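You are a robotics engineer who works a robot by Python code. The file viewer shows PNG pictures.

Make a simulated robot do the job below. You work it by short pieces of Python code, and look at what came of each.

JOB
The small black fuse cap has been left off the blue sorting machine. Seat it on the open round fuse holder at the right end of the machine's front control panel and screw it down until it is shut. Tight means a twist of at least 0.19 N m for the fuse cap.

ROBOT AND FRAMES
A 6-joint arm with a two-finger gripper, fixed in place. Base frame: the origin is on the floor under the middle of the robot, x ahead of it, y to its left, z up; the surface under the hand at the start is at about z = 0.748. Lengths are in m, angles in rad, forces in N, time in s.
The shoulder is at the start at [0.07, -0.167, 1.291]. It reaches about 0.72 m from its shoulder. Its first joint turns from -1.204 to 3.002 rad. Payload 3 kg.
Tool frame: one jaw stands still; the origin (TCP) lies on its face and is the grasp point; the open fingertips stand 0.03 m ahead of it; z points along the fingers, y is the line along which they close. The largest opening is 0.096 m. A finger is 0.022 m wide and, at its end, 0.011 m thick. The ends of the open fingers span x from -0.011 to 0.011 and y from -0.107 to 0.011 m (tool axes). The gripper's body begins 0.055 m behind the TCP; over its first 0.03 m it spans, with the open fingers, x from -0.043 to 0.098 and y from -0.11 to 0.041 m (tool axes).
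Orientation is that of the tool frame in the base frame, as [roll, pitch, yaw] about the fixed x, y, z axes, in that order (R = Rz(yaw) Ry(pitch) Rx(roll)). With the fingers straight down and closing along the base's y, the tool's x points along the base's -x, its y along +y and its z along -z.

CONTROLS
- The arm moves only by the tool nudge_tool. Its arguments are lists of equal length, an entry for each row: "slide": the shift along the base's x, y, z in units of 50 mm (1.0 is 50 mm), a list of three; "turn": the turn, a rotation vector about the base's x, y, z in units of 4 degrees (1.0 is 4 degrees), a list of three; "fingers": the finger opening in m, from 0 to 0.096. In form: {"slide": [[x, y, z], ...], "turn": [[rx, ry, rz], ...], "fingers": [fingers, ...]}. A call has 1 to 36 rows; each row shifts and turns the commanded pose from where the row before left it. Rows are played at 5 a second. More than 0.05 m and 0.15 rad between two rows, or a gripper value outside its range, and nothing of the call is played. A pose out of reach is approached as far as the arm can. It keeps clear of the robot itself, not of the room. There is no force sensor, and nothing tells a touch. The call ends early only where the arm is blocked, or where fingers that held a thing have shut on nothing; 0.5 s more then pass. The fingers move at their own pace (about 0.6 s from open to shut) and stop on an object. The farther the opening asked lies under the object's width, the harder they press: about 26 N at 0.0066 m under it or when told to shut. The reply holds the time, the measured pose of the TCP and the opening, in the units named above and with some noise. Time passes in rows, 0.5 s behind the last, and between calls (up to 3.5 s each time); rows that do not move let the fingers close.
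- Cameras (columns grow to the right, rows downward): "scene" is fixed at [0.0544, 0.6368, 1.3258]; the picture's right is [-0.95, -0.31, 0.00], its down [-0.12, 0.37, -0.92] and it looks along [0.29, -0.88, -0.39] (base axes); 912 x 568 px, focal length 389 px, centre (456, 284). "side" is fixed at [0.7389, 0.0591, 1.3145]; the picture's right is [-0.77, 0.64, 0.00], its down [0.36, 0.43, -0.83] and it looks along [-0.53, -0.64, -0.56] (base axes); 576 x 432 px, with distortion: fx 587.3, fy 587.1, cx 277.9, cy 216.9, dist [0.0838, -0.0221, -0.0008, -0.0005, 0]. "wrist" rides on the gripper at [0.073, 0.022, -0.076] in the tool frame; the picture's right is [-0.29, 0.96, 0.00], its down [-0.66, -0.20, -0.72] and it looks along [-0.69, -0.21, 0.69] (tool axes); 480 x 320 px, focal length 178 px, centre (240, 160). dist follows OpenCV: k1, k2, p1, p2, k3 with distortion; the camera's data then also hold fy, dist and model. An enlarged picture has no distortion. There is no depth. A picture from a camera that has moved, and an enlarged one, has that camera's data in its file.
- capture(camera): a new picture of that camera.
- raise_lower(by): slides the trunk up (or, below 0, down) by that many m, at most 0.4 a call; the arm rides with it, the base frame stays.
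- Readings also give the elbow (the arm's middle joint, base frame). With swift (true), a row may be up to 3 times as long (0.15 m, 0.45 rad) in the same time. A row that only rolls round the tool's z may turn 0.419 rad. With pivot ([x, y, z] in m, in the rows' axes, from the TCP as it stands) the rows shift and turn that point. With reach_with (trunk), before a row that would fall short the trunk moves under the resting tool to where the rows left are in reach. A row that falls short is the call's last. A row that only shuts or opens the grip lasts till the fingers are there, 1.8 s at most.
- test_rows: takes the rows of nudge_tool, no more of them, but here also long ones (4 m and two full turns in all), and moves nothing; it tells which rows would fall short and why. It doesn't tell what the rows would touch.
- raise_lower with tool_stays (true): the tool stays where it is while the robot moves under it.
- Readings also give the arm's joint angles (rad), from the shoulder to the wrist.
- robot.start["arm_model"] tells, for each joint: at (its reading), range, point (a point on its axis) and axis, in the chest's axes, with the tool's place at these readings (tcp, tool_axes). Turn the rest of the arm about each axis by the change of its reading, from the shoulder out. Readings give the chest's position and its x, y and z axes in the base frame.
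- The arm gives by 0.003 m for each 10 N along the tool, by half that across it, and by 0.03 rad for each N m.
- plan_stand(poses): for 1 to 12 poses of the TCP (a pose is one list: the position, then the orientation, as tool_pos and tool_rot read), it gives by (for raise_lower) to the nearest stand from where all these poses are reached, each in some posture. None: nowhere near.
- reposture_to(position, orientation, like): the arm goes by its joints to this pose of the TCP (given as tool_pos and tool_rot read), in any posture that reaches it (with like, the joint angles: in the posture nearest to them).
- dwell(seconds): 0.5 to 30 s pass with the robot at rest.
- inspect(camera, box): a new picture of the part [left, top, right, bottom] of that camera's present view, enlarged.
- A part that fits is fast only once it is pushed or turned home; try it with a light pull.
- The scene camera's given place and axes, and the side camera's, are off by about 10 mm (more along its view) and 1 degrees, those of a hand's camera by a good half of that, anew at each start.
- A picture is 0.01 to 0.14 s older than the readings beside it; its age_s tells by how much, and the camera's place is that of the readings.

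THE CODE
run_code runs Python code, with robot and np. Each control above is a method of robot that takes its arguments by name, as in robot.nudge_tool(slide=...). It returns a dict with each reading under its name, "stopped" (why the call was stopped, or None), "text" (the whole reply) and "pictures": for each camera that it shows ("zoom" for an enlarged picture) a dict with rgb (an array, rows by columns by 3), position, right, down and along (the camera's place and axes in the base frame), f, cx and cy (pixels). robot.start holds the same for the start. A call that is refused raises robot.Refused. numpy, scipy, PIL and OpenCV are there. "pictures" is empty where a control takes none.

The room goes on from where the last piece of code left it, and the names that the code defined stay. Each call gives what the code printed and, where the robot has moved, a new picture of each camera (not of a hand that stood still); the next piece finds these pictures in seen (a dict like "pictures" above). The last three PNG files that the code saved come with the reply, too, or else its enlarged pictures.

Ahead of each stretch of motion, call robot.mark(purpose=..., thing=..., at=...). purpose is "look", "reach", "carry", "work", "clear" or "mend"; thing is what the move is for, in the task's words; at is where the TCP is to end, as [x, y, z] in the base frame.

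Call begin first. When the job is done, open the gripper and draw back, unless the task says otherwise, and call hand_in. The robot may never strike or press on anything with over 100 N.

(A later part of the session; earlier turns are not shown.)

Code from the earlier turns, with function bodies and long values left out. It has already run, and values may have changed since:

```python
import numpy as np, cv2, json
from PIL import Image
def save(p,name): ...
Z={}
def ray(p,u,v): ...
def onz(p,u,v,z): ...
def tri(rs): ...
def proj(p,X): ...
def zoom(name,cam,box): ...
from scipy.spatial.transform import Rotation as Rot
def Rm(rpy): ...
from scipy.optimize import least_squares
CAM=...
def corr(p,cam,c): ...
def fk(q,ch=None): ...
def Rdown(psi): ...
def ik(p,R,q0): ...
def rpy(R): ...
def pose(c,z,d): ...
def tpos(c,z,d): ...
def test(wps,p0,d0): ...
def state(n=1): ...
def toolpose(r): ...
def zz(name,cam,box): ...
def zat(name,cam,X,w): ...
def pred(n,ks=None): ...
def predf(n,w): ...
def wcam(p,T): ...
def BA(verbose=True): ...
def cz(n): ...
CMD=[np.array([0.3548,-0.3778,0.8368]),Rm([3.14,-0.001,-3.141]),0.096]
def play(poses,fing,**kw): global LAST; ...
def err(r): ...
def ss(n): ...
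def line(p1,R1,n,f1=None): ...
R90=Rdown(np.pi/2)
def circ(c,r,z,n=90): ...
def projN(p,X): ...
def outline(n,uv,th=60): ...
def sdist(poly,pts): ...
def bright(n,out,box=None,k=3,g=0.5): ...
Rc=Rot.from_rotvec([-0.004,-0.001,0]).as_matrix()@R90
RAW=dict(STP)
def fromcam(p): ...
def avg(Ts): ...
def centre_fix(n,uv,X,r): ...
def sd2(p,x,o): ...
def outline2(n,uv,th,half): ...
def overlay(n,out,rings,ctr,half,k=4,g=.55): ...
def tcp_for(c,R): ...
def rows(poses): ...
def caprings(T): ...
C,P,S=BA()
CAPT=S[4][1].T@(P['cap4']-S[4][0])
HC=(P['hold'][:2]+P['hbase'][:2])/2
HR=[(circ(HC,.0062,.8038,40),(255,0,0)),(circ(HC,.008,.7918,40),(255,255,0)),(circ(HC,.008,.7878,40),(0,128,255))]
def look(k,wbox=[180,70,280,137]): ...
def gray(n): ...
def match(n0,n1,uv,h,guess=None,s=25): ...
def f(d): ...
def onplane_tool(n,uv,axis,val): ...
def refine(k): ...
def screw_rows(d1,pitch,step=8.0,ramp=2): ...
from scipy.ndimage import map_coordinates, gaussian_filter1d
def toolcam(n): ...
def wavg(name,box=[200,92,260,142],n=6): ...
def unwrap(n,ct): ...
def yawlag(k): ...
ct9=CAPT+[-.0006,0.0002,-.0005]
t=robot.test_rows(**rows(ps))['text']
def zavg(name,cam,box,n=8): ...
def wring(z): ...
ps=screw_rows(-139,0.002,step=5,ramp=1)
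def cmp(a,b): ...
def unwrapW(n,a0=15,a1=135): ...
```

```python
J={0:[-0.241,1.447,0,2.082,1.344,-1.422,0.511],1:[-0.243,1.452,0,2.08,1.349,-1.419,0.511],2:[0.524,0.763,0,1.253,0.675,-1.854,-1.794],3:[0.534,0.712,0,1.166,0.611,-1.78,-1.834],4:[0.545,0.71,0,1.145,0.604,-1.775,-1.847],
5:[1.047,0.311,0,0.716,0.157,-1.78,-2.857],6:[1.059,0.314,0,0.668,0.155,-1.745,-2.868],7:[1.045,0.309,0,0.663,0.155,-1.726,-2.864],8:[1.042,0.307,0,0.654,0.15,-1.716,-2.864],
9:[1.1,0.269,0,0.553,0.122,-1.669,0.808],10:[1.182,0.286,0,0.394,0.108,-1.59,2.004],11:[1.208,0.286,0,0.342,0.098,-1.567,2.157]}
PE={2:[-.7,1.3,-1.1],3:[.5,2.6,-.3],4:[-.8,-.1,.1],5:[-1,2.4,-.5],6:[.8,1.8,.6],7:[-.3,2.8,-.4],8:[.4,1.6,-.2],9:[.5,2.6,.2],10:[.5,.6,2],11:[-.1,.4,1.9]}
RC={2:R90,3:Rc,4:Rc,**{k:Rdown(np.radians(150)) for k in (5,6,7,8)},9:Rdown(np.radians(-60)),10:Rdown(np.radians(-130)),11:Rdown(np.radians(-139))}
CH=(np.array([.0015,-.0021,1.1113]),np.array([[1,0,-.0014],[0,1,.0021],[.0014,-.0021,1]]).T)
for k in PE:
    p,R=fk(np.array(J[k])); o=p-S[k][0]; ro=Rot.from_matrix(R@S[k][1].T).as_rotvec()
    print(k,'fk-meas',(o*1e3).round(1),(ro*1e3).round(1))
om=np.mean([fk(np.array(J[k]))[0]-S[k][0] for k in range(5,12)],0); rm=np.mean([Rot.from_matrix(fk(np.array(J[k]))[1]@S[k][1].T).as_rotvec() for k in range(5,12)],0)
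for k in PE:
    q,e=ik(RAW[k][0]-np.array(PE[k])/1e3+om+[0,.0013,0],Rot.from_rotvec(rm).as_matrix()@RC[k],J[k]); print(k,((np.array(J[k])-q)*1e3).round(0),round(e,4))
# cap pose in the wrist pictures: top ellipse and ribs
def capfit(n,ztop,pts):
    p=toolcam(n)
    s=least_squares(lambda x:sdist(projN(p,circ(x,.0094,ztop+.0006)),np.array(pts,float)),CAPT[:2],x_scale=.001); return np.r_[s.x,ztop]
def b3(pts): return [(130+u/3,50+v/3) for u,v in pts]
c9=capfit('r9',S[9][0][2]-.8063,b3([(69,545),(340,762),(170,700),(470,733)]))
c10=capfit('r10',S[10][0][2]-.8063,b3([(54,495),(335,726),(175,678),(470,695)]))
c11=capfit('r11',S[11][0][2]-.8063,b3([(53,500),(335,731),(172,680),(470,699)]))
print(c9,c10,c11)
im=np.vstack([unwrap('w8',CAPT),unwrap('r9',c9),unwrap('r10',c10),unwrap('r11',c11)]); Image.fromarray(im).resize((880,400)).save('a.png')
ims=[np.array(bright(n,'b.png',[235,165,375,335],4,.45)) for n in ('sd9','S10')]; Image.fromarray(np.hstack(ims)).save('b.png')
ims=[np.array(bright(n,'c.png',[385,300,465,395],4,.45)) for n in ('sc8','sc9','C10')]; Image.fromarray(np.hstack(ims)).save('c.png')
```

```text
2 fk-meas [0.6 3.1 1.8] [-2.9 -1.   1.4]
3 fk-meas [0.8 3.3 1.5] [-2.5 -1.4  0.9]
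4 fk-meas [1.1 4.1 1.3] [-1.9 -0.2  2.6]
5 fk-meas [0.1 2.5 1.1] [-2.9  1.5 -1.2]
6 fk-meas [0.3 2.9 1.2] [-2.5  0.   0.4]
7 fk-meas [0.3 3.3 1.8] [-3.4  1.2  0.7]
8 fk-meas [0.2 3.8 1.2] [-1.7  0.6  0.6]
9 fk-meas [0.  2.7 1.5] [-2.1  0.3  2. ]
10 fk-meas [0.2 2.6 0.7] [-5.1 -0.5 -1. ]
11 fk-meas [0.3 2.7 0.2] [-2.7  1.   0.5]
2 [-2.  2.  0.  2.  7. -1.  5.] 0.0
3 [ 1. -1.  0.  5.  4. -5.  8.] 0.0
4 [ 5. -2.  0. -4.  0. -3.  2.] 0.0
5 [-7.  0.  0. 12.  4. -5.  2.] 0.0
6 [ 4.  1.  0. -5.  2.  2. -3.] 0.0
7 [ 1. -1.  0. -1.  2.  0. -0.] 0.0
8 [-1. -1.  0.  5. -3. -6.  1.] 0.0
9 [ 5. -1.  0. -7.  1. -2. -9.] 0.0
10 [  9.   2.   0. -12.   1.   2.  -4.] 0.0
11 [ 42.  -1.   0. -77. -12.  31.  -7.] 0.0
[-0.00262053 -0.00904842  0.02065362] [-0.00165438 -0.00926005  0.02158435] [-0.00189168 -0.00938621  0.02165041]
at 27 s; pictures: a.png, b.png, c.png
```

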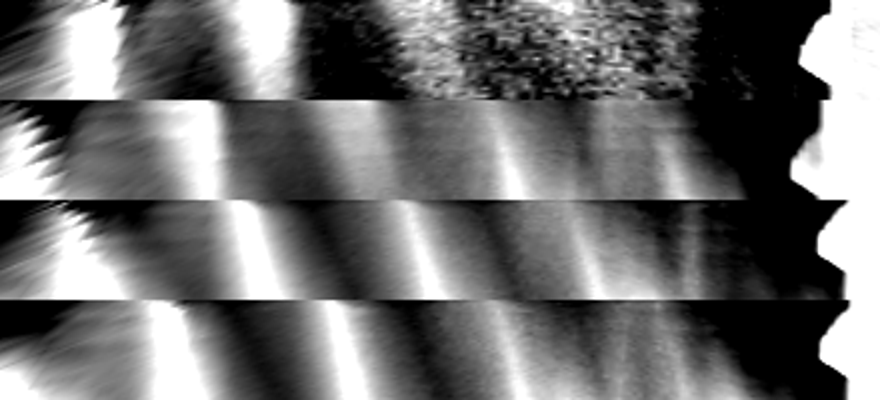

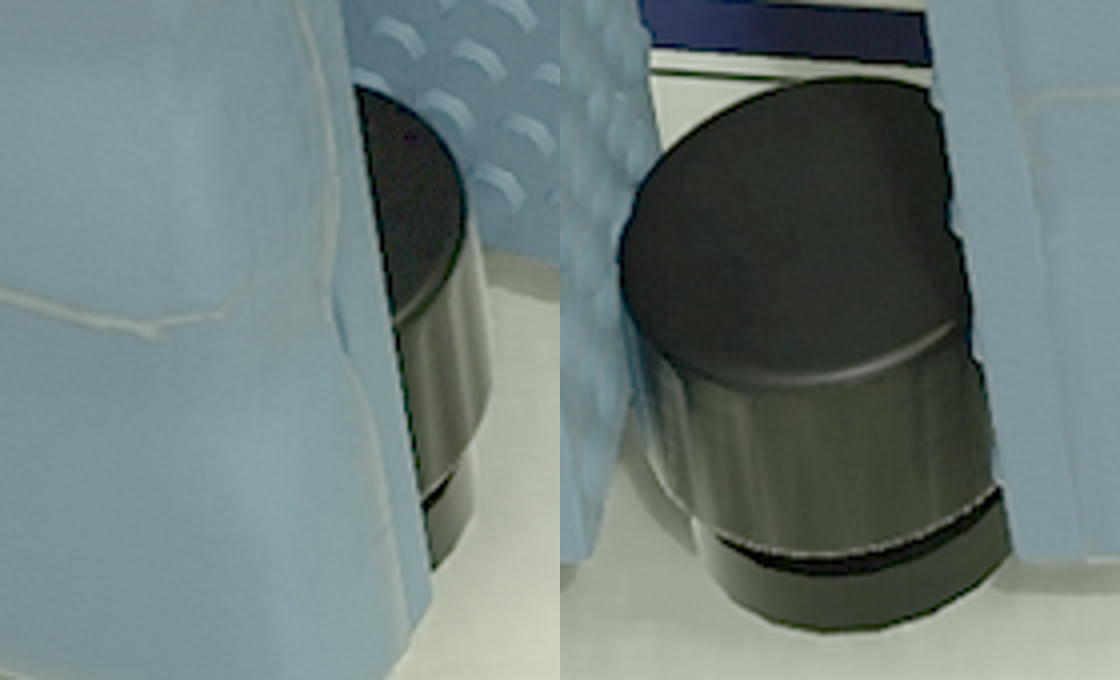

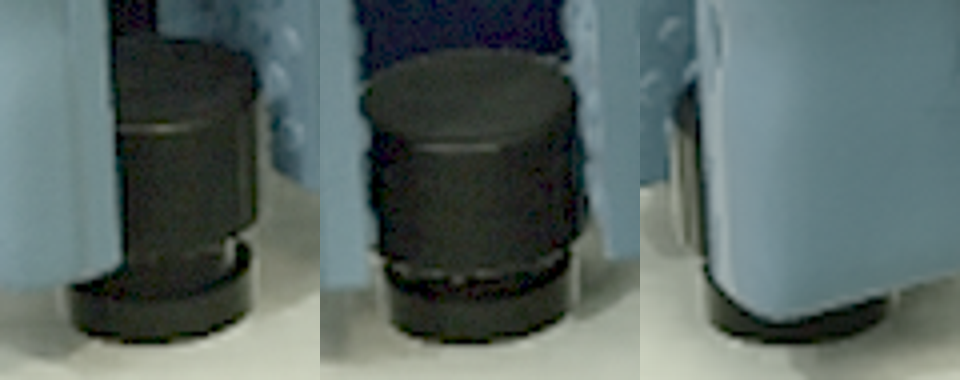

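```python
zavg('F11','wrist',[0,0,480,320],4)
robot.mark(purpose='work',thing='fuse cap',at=[float(v) for v in S[11][0]+[0,0,0.003]])
ps,fs=line(CMD[0]+[0,0,0.005],CMD[1],3)
r=play(ps,fs); look(12,[180,80,280,147]); yawlag(12); wavg('r12'); zavg('S12','side',[110,335,206,407]); zavg('F12','wrist',[0,0,480,320],4)
for nm,uv in [('cap bottom',(290,300)),('cap top',(275,192)),('finger L',(228,305)),('finger R',(350,308))]:
    u,q=match('S11','S12',uv,10,s=25); print(nm,(u-uv).round(2),round(float(q),3))
u,q=match('r11','r12',(240,290),14); print('cap in hand',(u-(240,290)).round(2),q)
cmp(11,12)
```

```text
time: 27.8
tool_pos: [0.5508, -0.37, 0.828]
tool_rot: [-3.14, 0.006, 0.715]
gripper_width: 0.0177
joint angles: [1.148, 0.284, 0.0, 0.463, 0.108, -1.625, 2.173]
elbow: [0.3081, -0.2398, 1.0353]
joints allow a turn about the tool's z of: [0.698, -5.061]
trunk travel left (down, up): [-0.689, 0.251]
chest position: [0.0024, -0.0026, 1.11]
chest axes: [[1.0, -0.0002, -0.0024], [0.0002, 1.0, 0.0033], [0.0024, -0.0033, 1.0]]
stopped None pos err mm [-0.1  0.6 -3.1] rot err mrad [-2.7  5.6 -0.6] w 0.0177
cap by readings [ 0.544  -0.364   0.8076] cmd [ 0.5438 -0.365   0.8108] holder [ 0.5438 -0.3637]
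yaw lag mrad [-0.6 -3.2]
cap bottom [ 0.22 -0.01] 0.872
cap top [ 0.3  -0.02] 0.984
finger L [ 0.2  -0.53] 0.98
finger R [-1.51  0.06] 0.926
cap in hand [-0.16 -0.12] 0.9986478
at 28 s; pictures: scene, wrist, side, a.png, b.png, c.png
```

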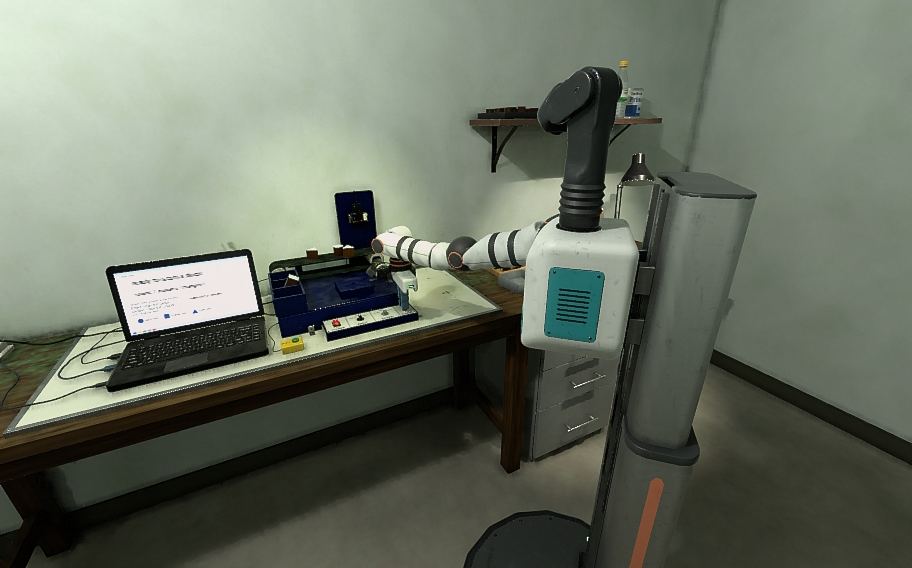

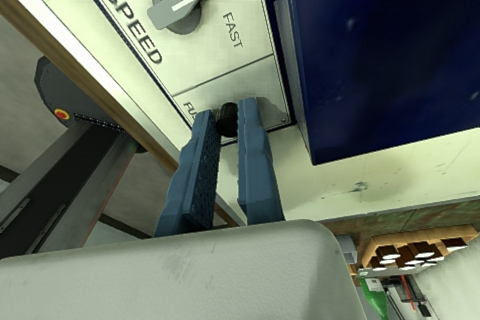

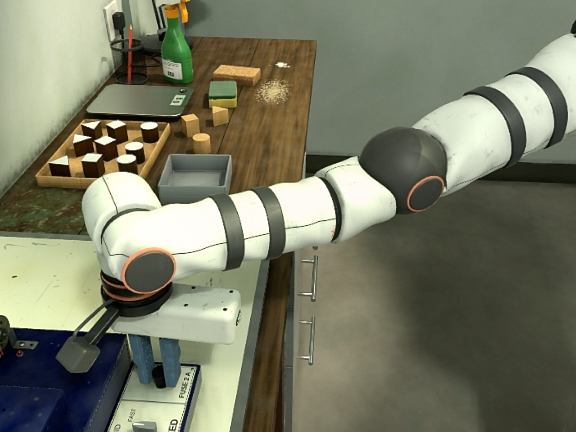

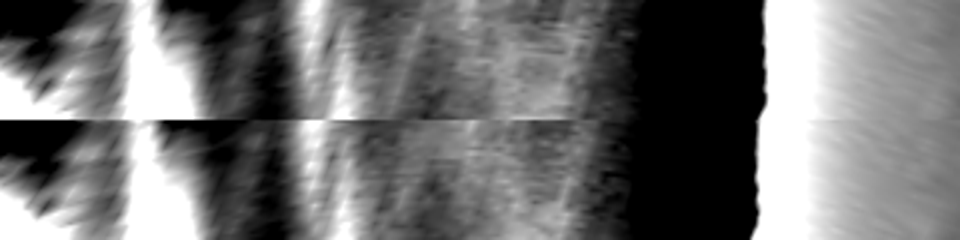

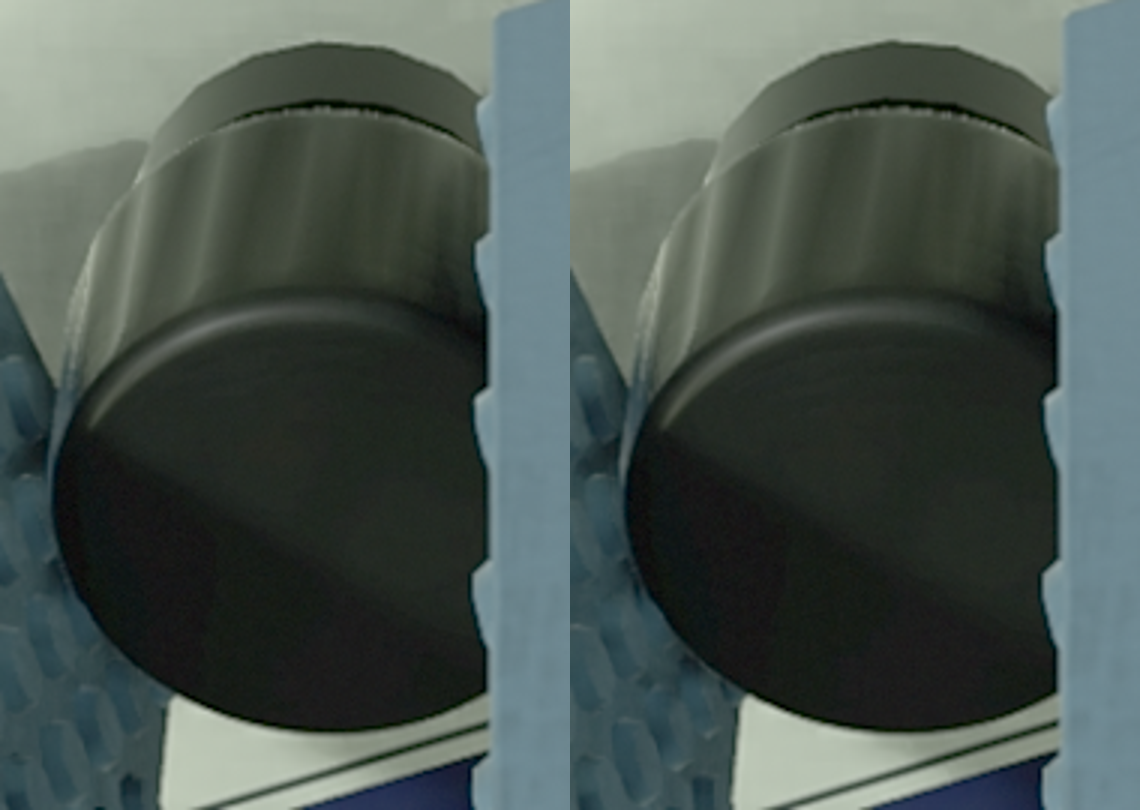

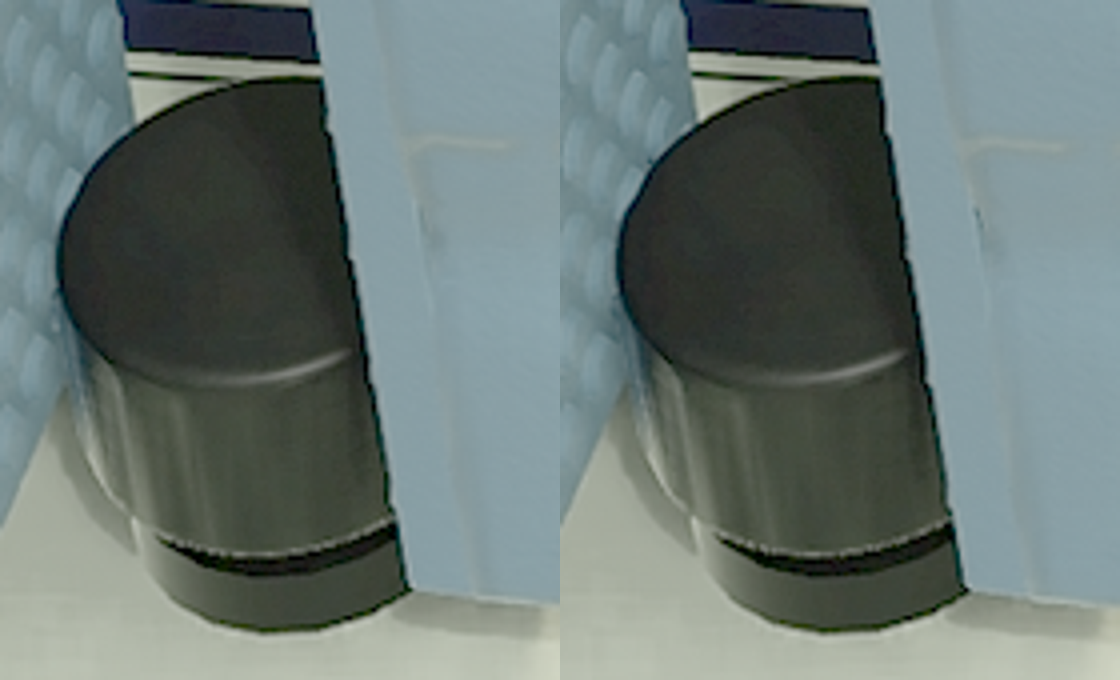

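```python
c=CMD[0]+CMD[1]@CAPT
ps=[]
for dd,dz in [(-141,-.0022),(-148,-.0034),(-156,-.0034),(-162,-.0034),(-164.5,-.0034),(-165.5,-.0034)]:
    R=Rdown(np.radians(dd)); ps.append((tcp_for(c+[0,0,dz],R),R))
t=robot.test_rows(**rows(ps))['text']; print(t)
if 'every row' in t:
    robot.mark(purpose='work',thing='fuse cap',at=[float(v) for v in ps[-1][0]])
    r=play(ps,[0.0]*len(ps)); DEG=-165.5; look(13,[180,80,280,147]); yawlag(13); wavg('r13'); zavg('S13','side',[110,335,206,407]); zavg('F13','wrist',[0,0,480,320],4)
    for i,b in enumerate([[0,0,200,133],[280,0,480,133],[0,120,200,253],[280,140,480,273]]): zavg(f'Q13_{i}','wrist',b,3)
    cmp(12,13)
```

```text
every row is in reach
time: 29.3
tool_pos: [0.5493, -0.3716, 0.8275]
tool_rot: [3.14, -0.004, 0.257]
gripper_width: 0.0177
joint angles: [1.122, 0.297, 0.0, 0.508, 0.127, -1.641, 2.627]
elbow: [0.3096, -0.2444, 1.0251]
joints allow a turn about the tool's z of: [0.349, -5.585]
trunk travel left (down, up): [-0.689, 0.251]
chest position: [0.0022, -0.0032, 1.1107]
chest axes: [[1.0, 0.0001, -0.0023], [-0.0001, 1.0, 0.0025], [0.0023, -0.0025, 1.0]]
stopped None pos err mm [ 1.7  1.6 -0.2] rot err mrad [-0.5 -4.3  3.9] w 0.0177
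cap by readings [ 0.5463 -0.363   0.8069] cmd [ 0.5438 -0.365   0.8074] holder [ 0.5438 -0.3637]
yaw lag mrad [3.9 3.2]
at 29 s; pictures: scene, wrist, side, a.png, b.png, c.png
```

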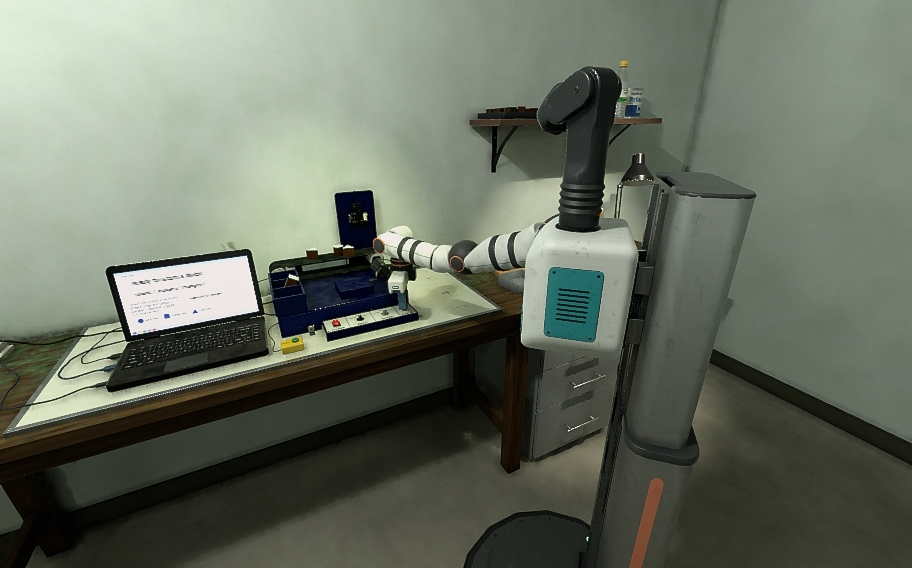

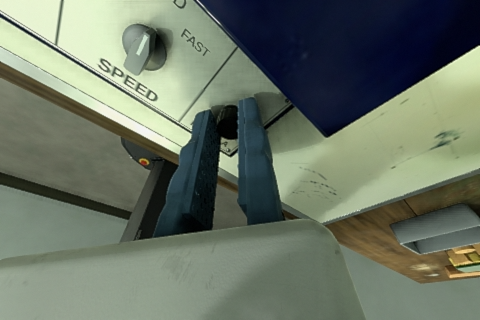

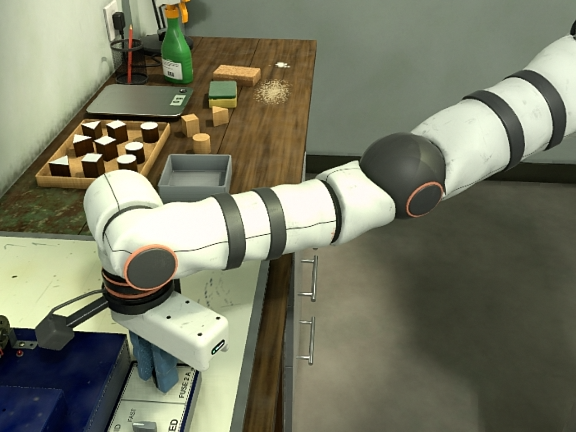

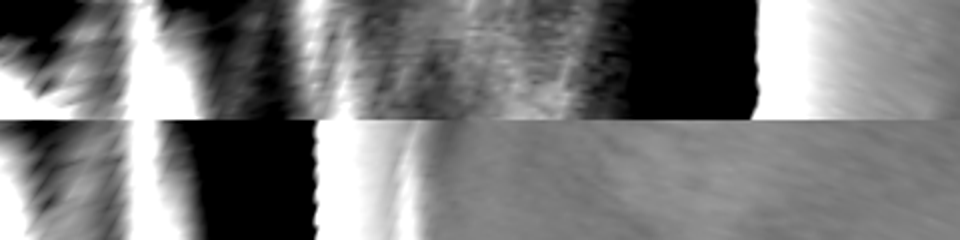

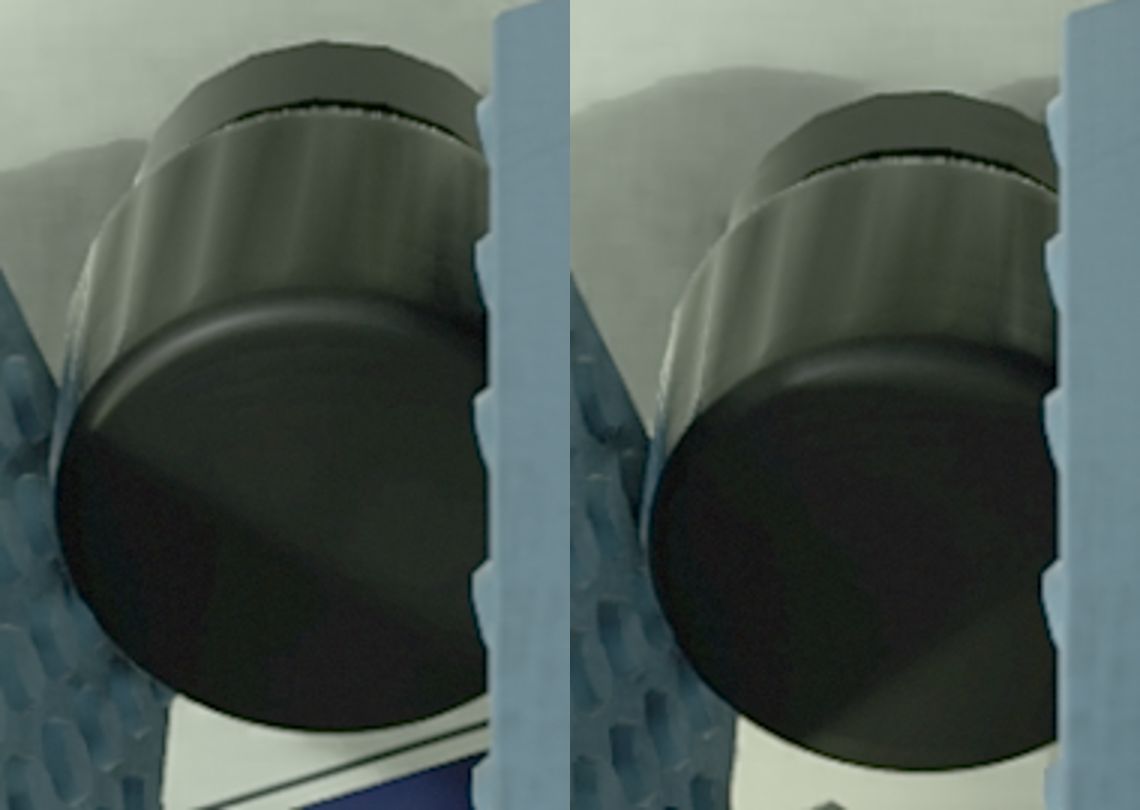

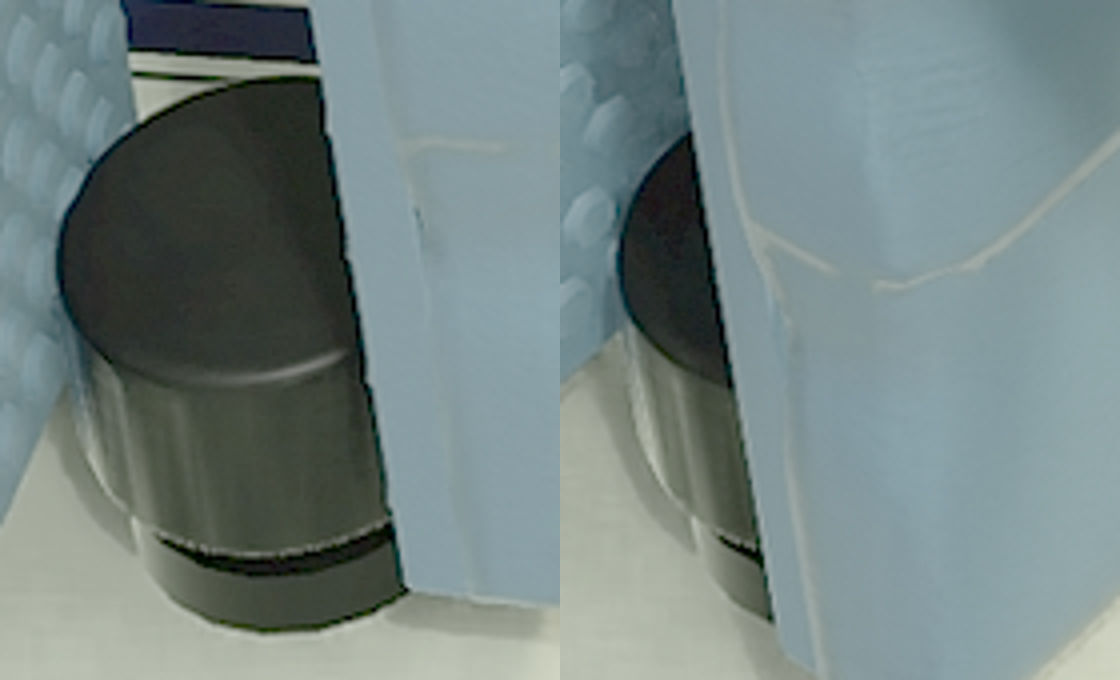

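```python
robot.mark(purpose='clear',thing='fuse cap',at=[float(v) for v in S[13][0]])
r=play([(CMD[0].copy(),CMD[1])],[0.029]); look(14,[180,80,280,147]); yawlag(14); wavg('r14'); zavg('S14','side',[110,335,206,407]); zavg('F14','wrist',[0,0,480,320],4)
for i,b in enumerate([[0,0,200,133],[280,0,480,133],[0,120,200,253],[280,140,480,273]]): zavg(f'Q14_{i}','wrist',b,3)
def relpose(pairs,T):
    ob=[]
    pf=corr(wcam(Z['F13'],T),'wrist',C[2])
    m=np.full((320,480),255,np.uint8); cv2.fillPoly(m,[np.array([[0,245],[115,228],[175,100],[262,88],[295,212],[330,212],[380,320],[0,320]])],0)
    for a,b in pairs:
        ga,gb=gray(a),gray(b)
        def hp(g): 
            l=np.log(g+8); return np.clip(128+160*(cv2.GaussianBlur(l,(0,0),.8)-cv2.GaussianBlur(l,(0,0),6)),0,255).astype(np.uint8)
        ga,gb=hp(ga),hp(gb)
        p0=cv2.goodFeaturesToTrack(ga,120,.03,9,blockSize=7); p1,st,e=cv2.calcOpticalFlowPyrLK(ga,gb,p0,None,winSize=(19,19),maxLevel=2)
        pa=corr(wcam(Z[a],T),'wrist',C[2])
        for u,v,s_ in zip(p0[:,0]+.5,p1[:,0]+.5,st[:,0]):
            if not s_: continue
            n_=np.array([-.707,.707]); t_=np.array([.707,.707])
            X=onz(pa,*u,.7878); uv=proj(pf,X).astype(int)
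            if ray(pa,*u)[1][2]>-.05 or not m[min(uv[1],319),min(uv[0],479)]: continue
            rel=X[:2]-HC
            if not(-.045<rel@n_<.039 and rel@t_>-.031):
                X=onz(pa,*u,.7603); rel=X[:2]-HC
                if rel@n_>.17: X=onz(pa,*u,0.1)
            ob.append((a,X,v))
    def f(x):
        T2=(T[0]+x[:3],Rot.from_rotvec(x[3:]).as_matrix()@T[1]); cs={a:corr(wcam(Z[a],T2),'wrist',C[2]) for a,_ in pairs}
        return np.concatenate([proj(cs[a],X)-v for a,X,v in ob])
    s=least_squares(f,np.zeros(6),x_scale=.001,loss='cauchy',f_scale=.3); print(len(ob),'shift mm',(s.x[:3]*1e3).round(2),'turn mrad',(s.x[3:]*1e3).round(2),'med res',np.median(np.abs(s.fun)).round(2)); return s.x
relpose([(f'Q13_{i}',f'Q14_{i}') for i in range(4)],S[13]); relpose([('F13','F14')],S[13]); relpose([('F11','F12')],S[11])
cmp(13,14)
```

```text
time: 30.0
tool_pos: [0.5482, -0.372, 0.8283]
tool_rot: [3.137, 0.001, 0.251]
gripper_width: 0.0292
joint angles: [1.129, 0.295, 0.0, 0.497, 0.12, -1.642, 2.63]
elbow: [0.3106, -0.2425, 1.0297]
joints allow a turn about the tool's z of: [0.349, -5.585]
trunk travel left (down, up): [-0.689, 0.251]
chest position: [0.0021, -0.0023, 1.111]
chest axes: [[1.0, -0.0002, -0.0017], [0.0002, 1.0, 0.0023], [0.0017, -0.0023, 1.0]]
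stopped None pos err mm [0.6 1.2 0.6] rot err mrad [-4.7 -0.2 -2.1] w 0.0292
cap by readings [ 0.5447 -0.3641  0.8081] cmd [ 0.5438 -0.365   0.8074] holder [ 0.5438 -0.3637]
yaw lag mrad [-2.1 -0.8]
95 shift mm [-1.12 -0.6   1.24] turn mrad [-3.27  5.76 -7.26] med res 0.11
39 shift mm [-1.12 -0.59  1.18] turn mrad [-2.74  6.45 -7.33] med res 0.08
68 shift mm [-0.06  0.13 -0.02] turn mrad [-4.16 -0.25 -3.81] med res 0.06
at 30 s; pictures: scene, wrist, side, a.png, b.png, c.png
```

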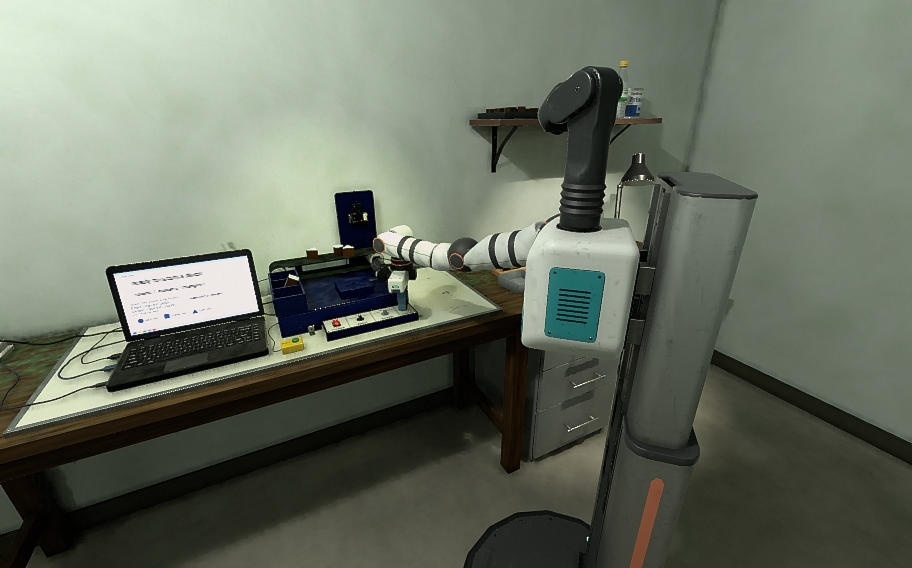

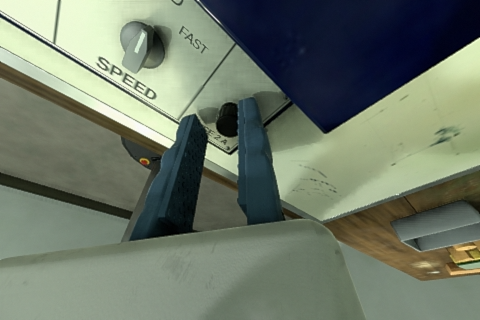

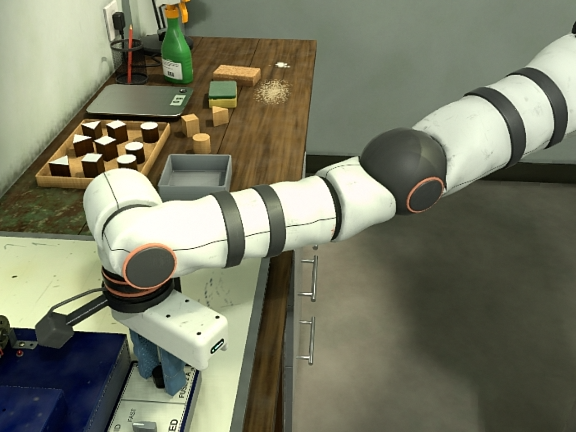

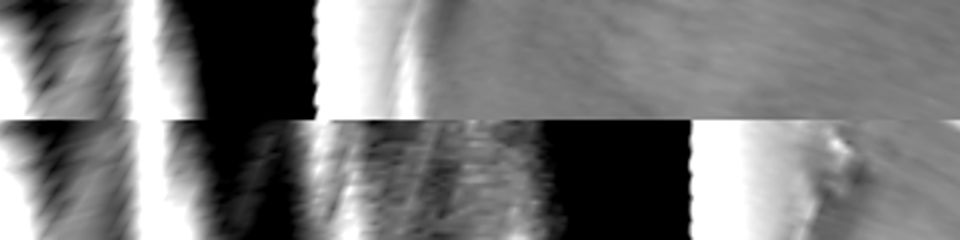

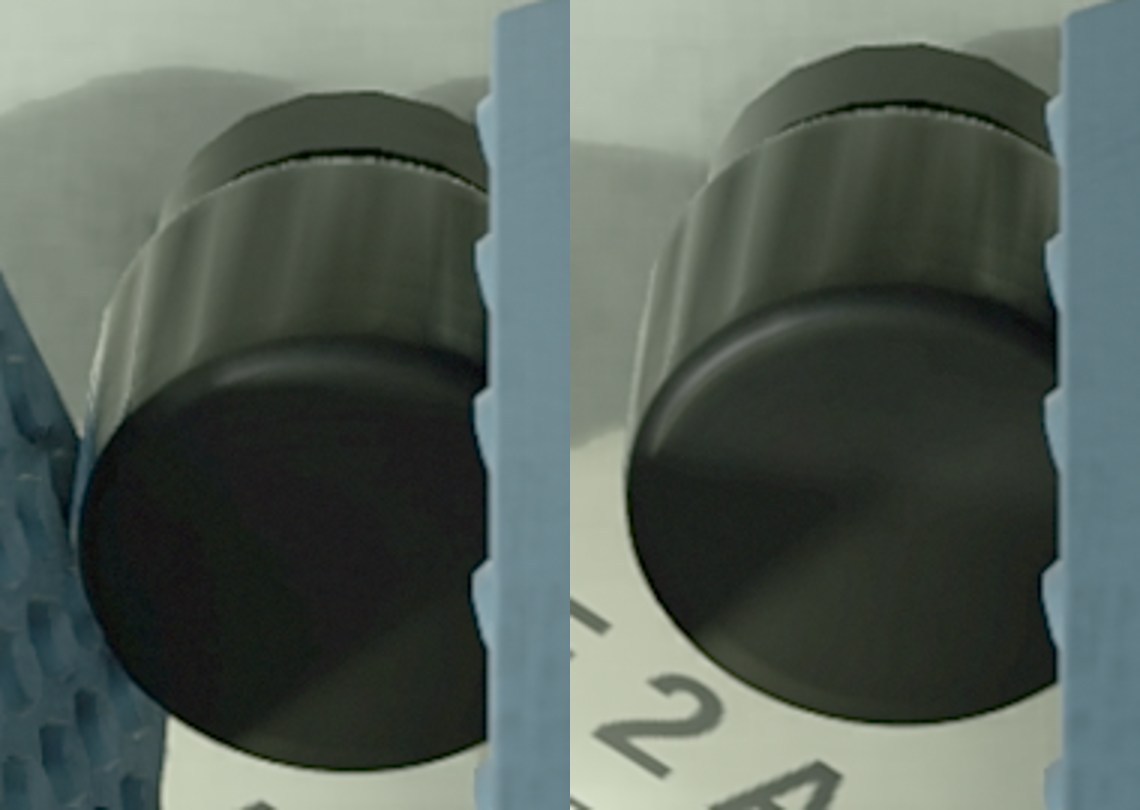

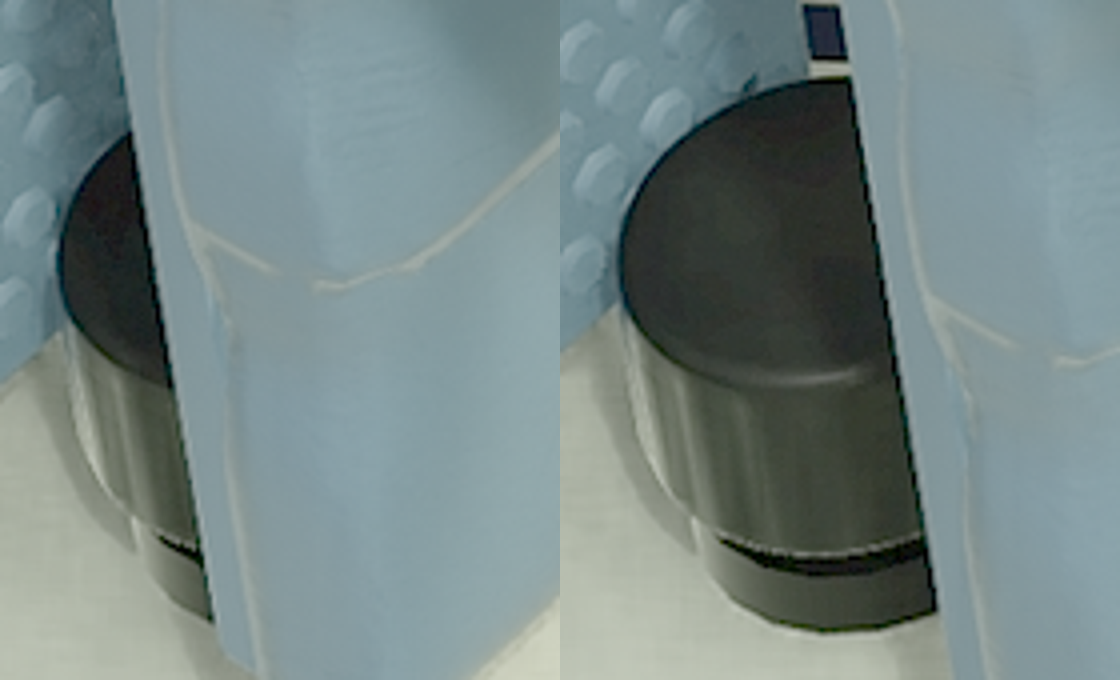

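```python
p0=CMD[0].copy(); R=CMD[1]; ay=R@np.array([0,1.,0])
B=[p0+ay*.004+[0,0,.002],p0+ay*.004+[0,0,.05],p0+[-.02,0,.062],p0+[-.09,-.005,.066]]
ps=[(p0+ay*.0025,R),(B[0],R)]
for s_ in ss(9): ps.append(((1-s_)**3*B[0]+3*s_*(1-s_)**2*B[1]+3*s_**2*(1-s_)*B[2]+s_**3*B[3],R))
t=robot.test_rows(**rows(ps))['text']; print(t)
if 'every row' in t:
    robot.mark(purpose='clear',thing='fuse cap',at=[float(v) for v in ps[-1][0]])
    r=play(ps,[0.029]*len(ps))
    zavg('S15','side',[110,335,206,407]); zavg('C15','scene',[360,270,456,330])
    overlay('S15','a.png',HR[1:]+wring(.8064),[*HC,.8],110,4,.5); overlay('C15','b.png',HR[1:]+wring(.8064),[*HC,.8],55,7,.5)
    zoom('end_panel','scene',[320,275,440,350])
```

```text
would fall short: row 8, 9, 10, 11 (row 8: joint 5 at its end (1 is at the shoulder); short by 0.014 m and 0.0 rad; another posture of the arm reaches the last pose; with reach_with the robot looks for a place from which the rows are in reach)
at 30 s; pictures: scene, wrist, side
```

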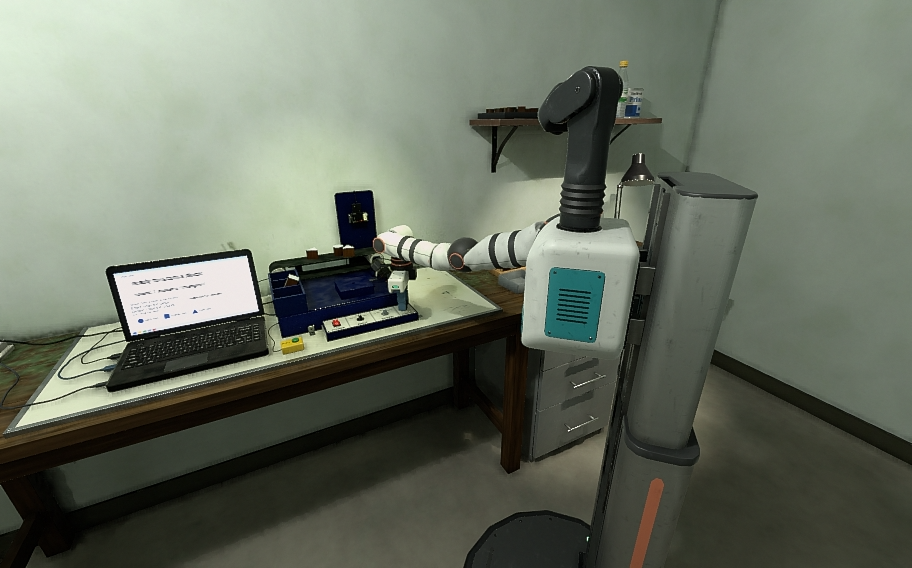

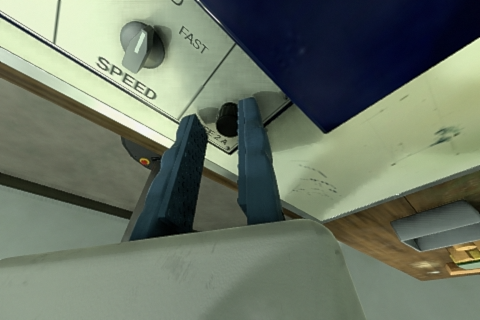

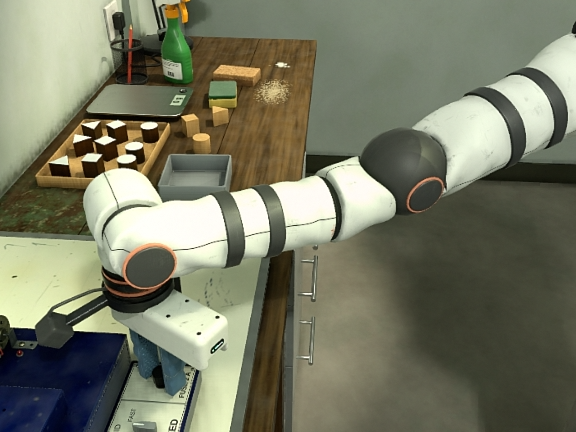

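```python
ps=[(p0+ay*.0025,R),(p0+ay*.004+[0,0,.002],R)]+[(p0+ay*.004+[0,0,z],R) for z in (.009,.02,.032,.041,.045)]
t=robot.test_rows(**rows(ps))['text']; print(t)
if 'every row' in t:
    robot.mark(purpose='clear',thing='fuse cap',at=[float(v) for v in ps[-1][0]+[0,0,.11]])
    r=play(ps,[.029,.029,.029,.04,.05,.06,.06])
    r=robot.raise_lower(by=0.11); LAST=r; print(r['text'])
    zavg('S15','side',[110,335,206,407]); zavg('C15','scene',[360,270,456,330])
    overlay('S15','a.png',HR[1:]+wring(.8064),[*HC,.8],110,4,.5); overlay('C15','b.png',HR[1:]+wring(.8064),[*HC,.8],55,7,.5)
    zoom('end_panel','scene',[230,185,480,345])
```

```text
every row is in reach
time: 31.7
tool_pos: [0.5477, -0.3751, 0.8745]
tool_rot: [-3.14, 0.005, 0.251]
gripper_width: 0.0604
joint angles: [1.159, 0.314, 0.0, 0.611, 0.126, -1.787, 2.627]
elbow: [0.3113, -0.2476, 1.037]
joints allow a turn about the tool's z of: [0.349, -5.585]
trunk travel left (down, up): [-0.689, 0.251]
chest position: [0.0018, -0.0021, 1.1109]
chest axes: [[1.0, 0.0, -0.0013], [0.0, 1.0, 0.002], [0.0013, -0.002, 1.0]]
stopped None pos err mm [-0.9  2.   1.8] rot err mrad [ 0.3  5.2 -2.1] w 0.0604
time: 33.7
tool_pos: [0.5469, -0.3764, 0.9826]
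tool_rot: [-3.14, 0.007, 0.251]
gripper_width: 0.0604
joint angles: [1.152, 0.312, 0.0, 0.618, 0.127, -1.791, 2.63]
elbow: [0.307, -0.2471, 1.1459]
trunk travel left (down, up): [-0.799, 0.141]
chest position: [0.0017, -0.0028, 1.2209]
chest axes: [[1.0, 0.0, -0.0014], [0.0, 1.0, 0.0021], [0.0014, -0.0021, 1.0]]
at 34 s; pictures: scene, wrist, side, a.png, b.png, end_panel.png
```

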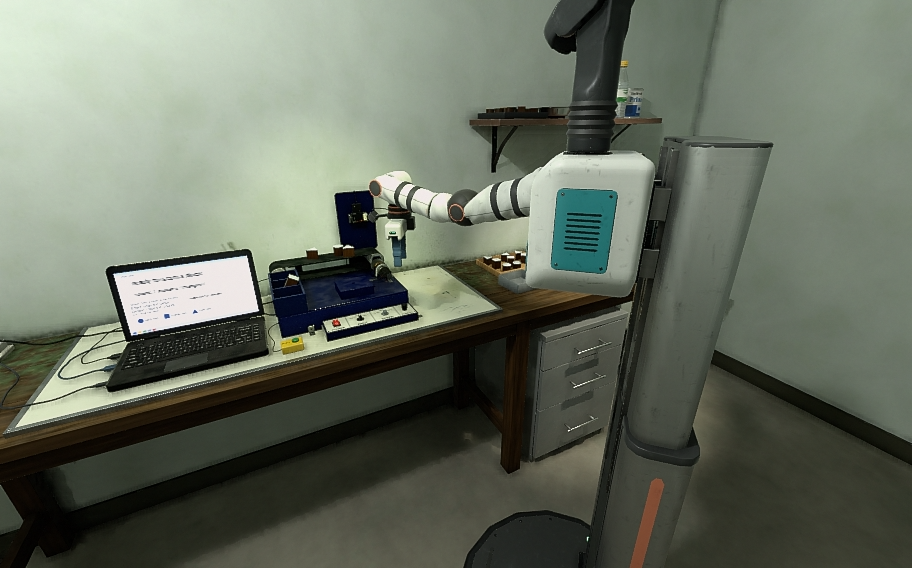

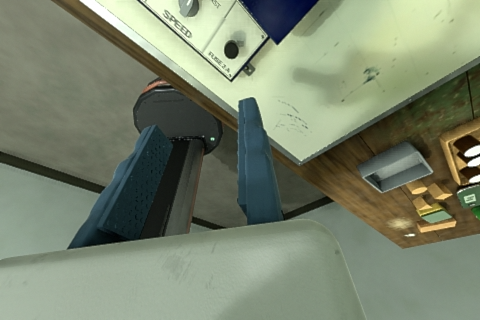

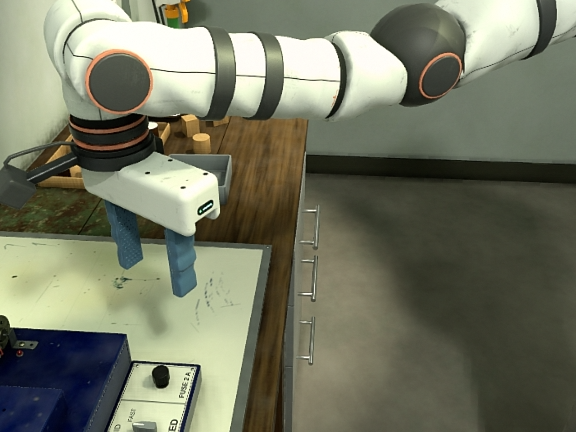

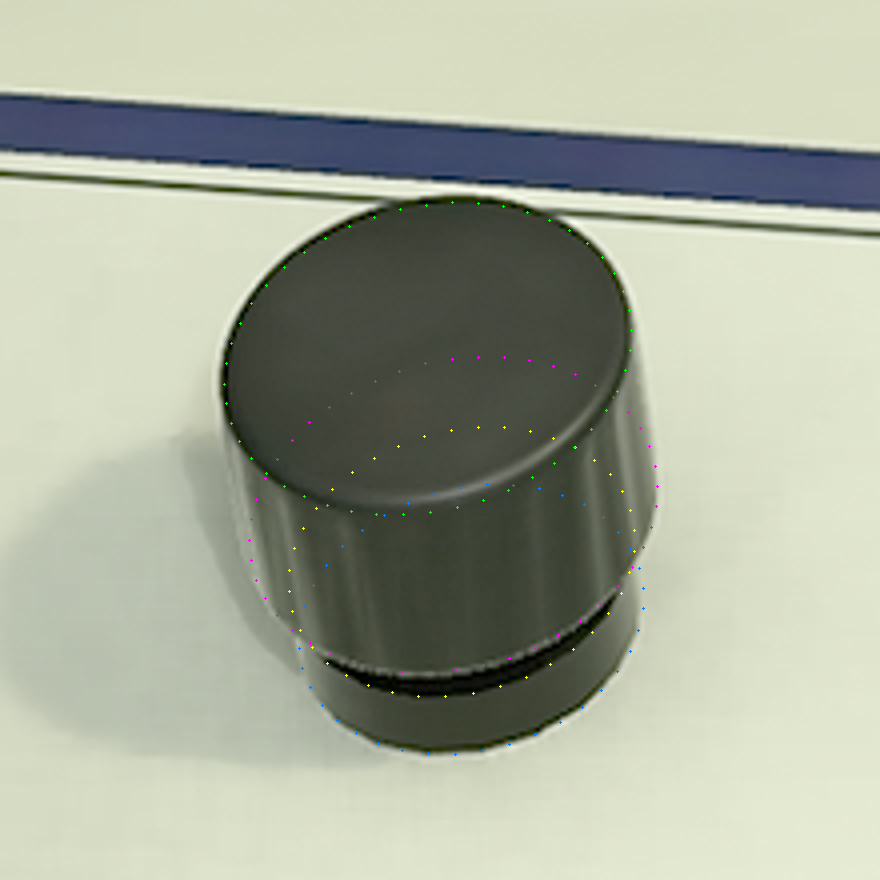

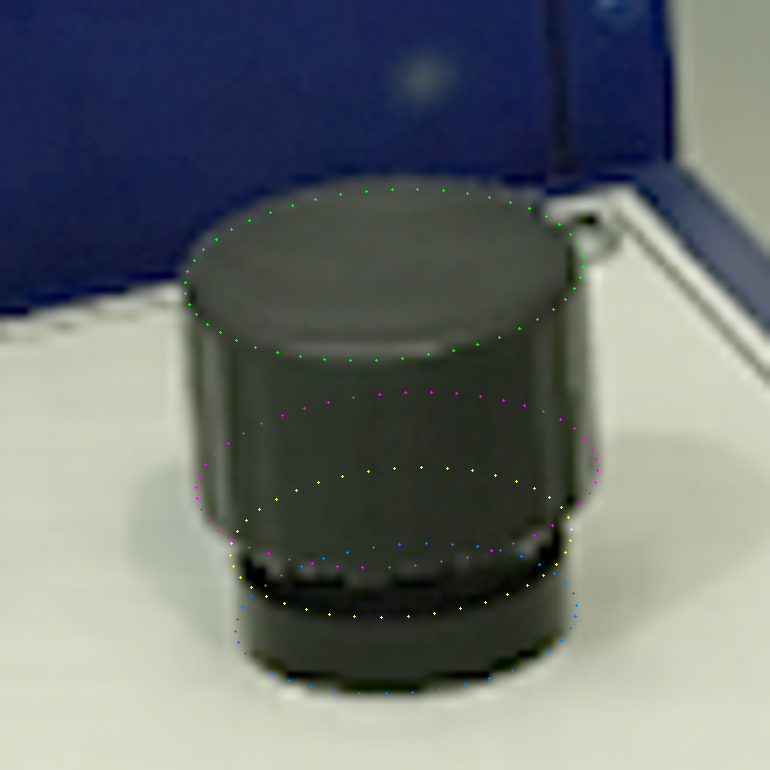

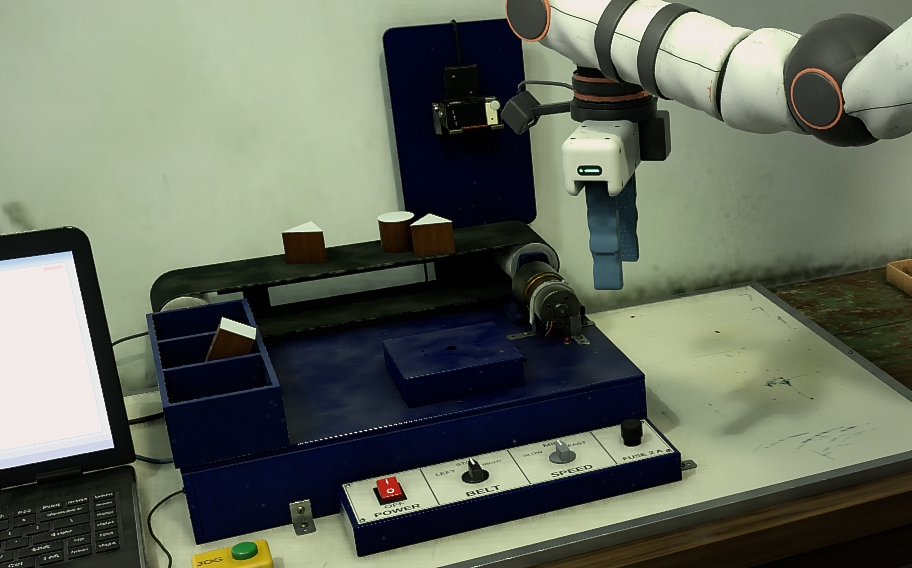

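Request:
hand_in()

```text
Handed in.
```

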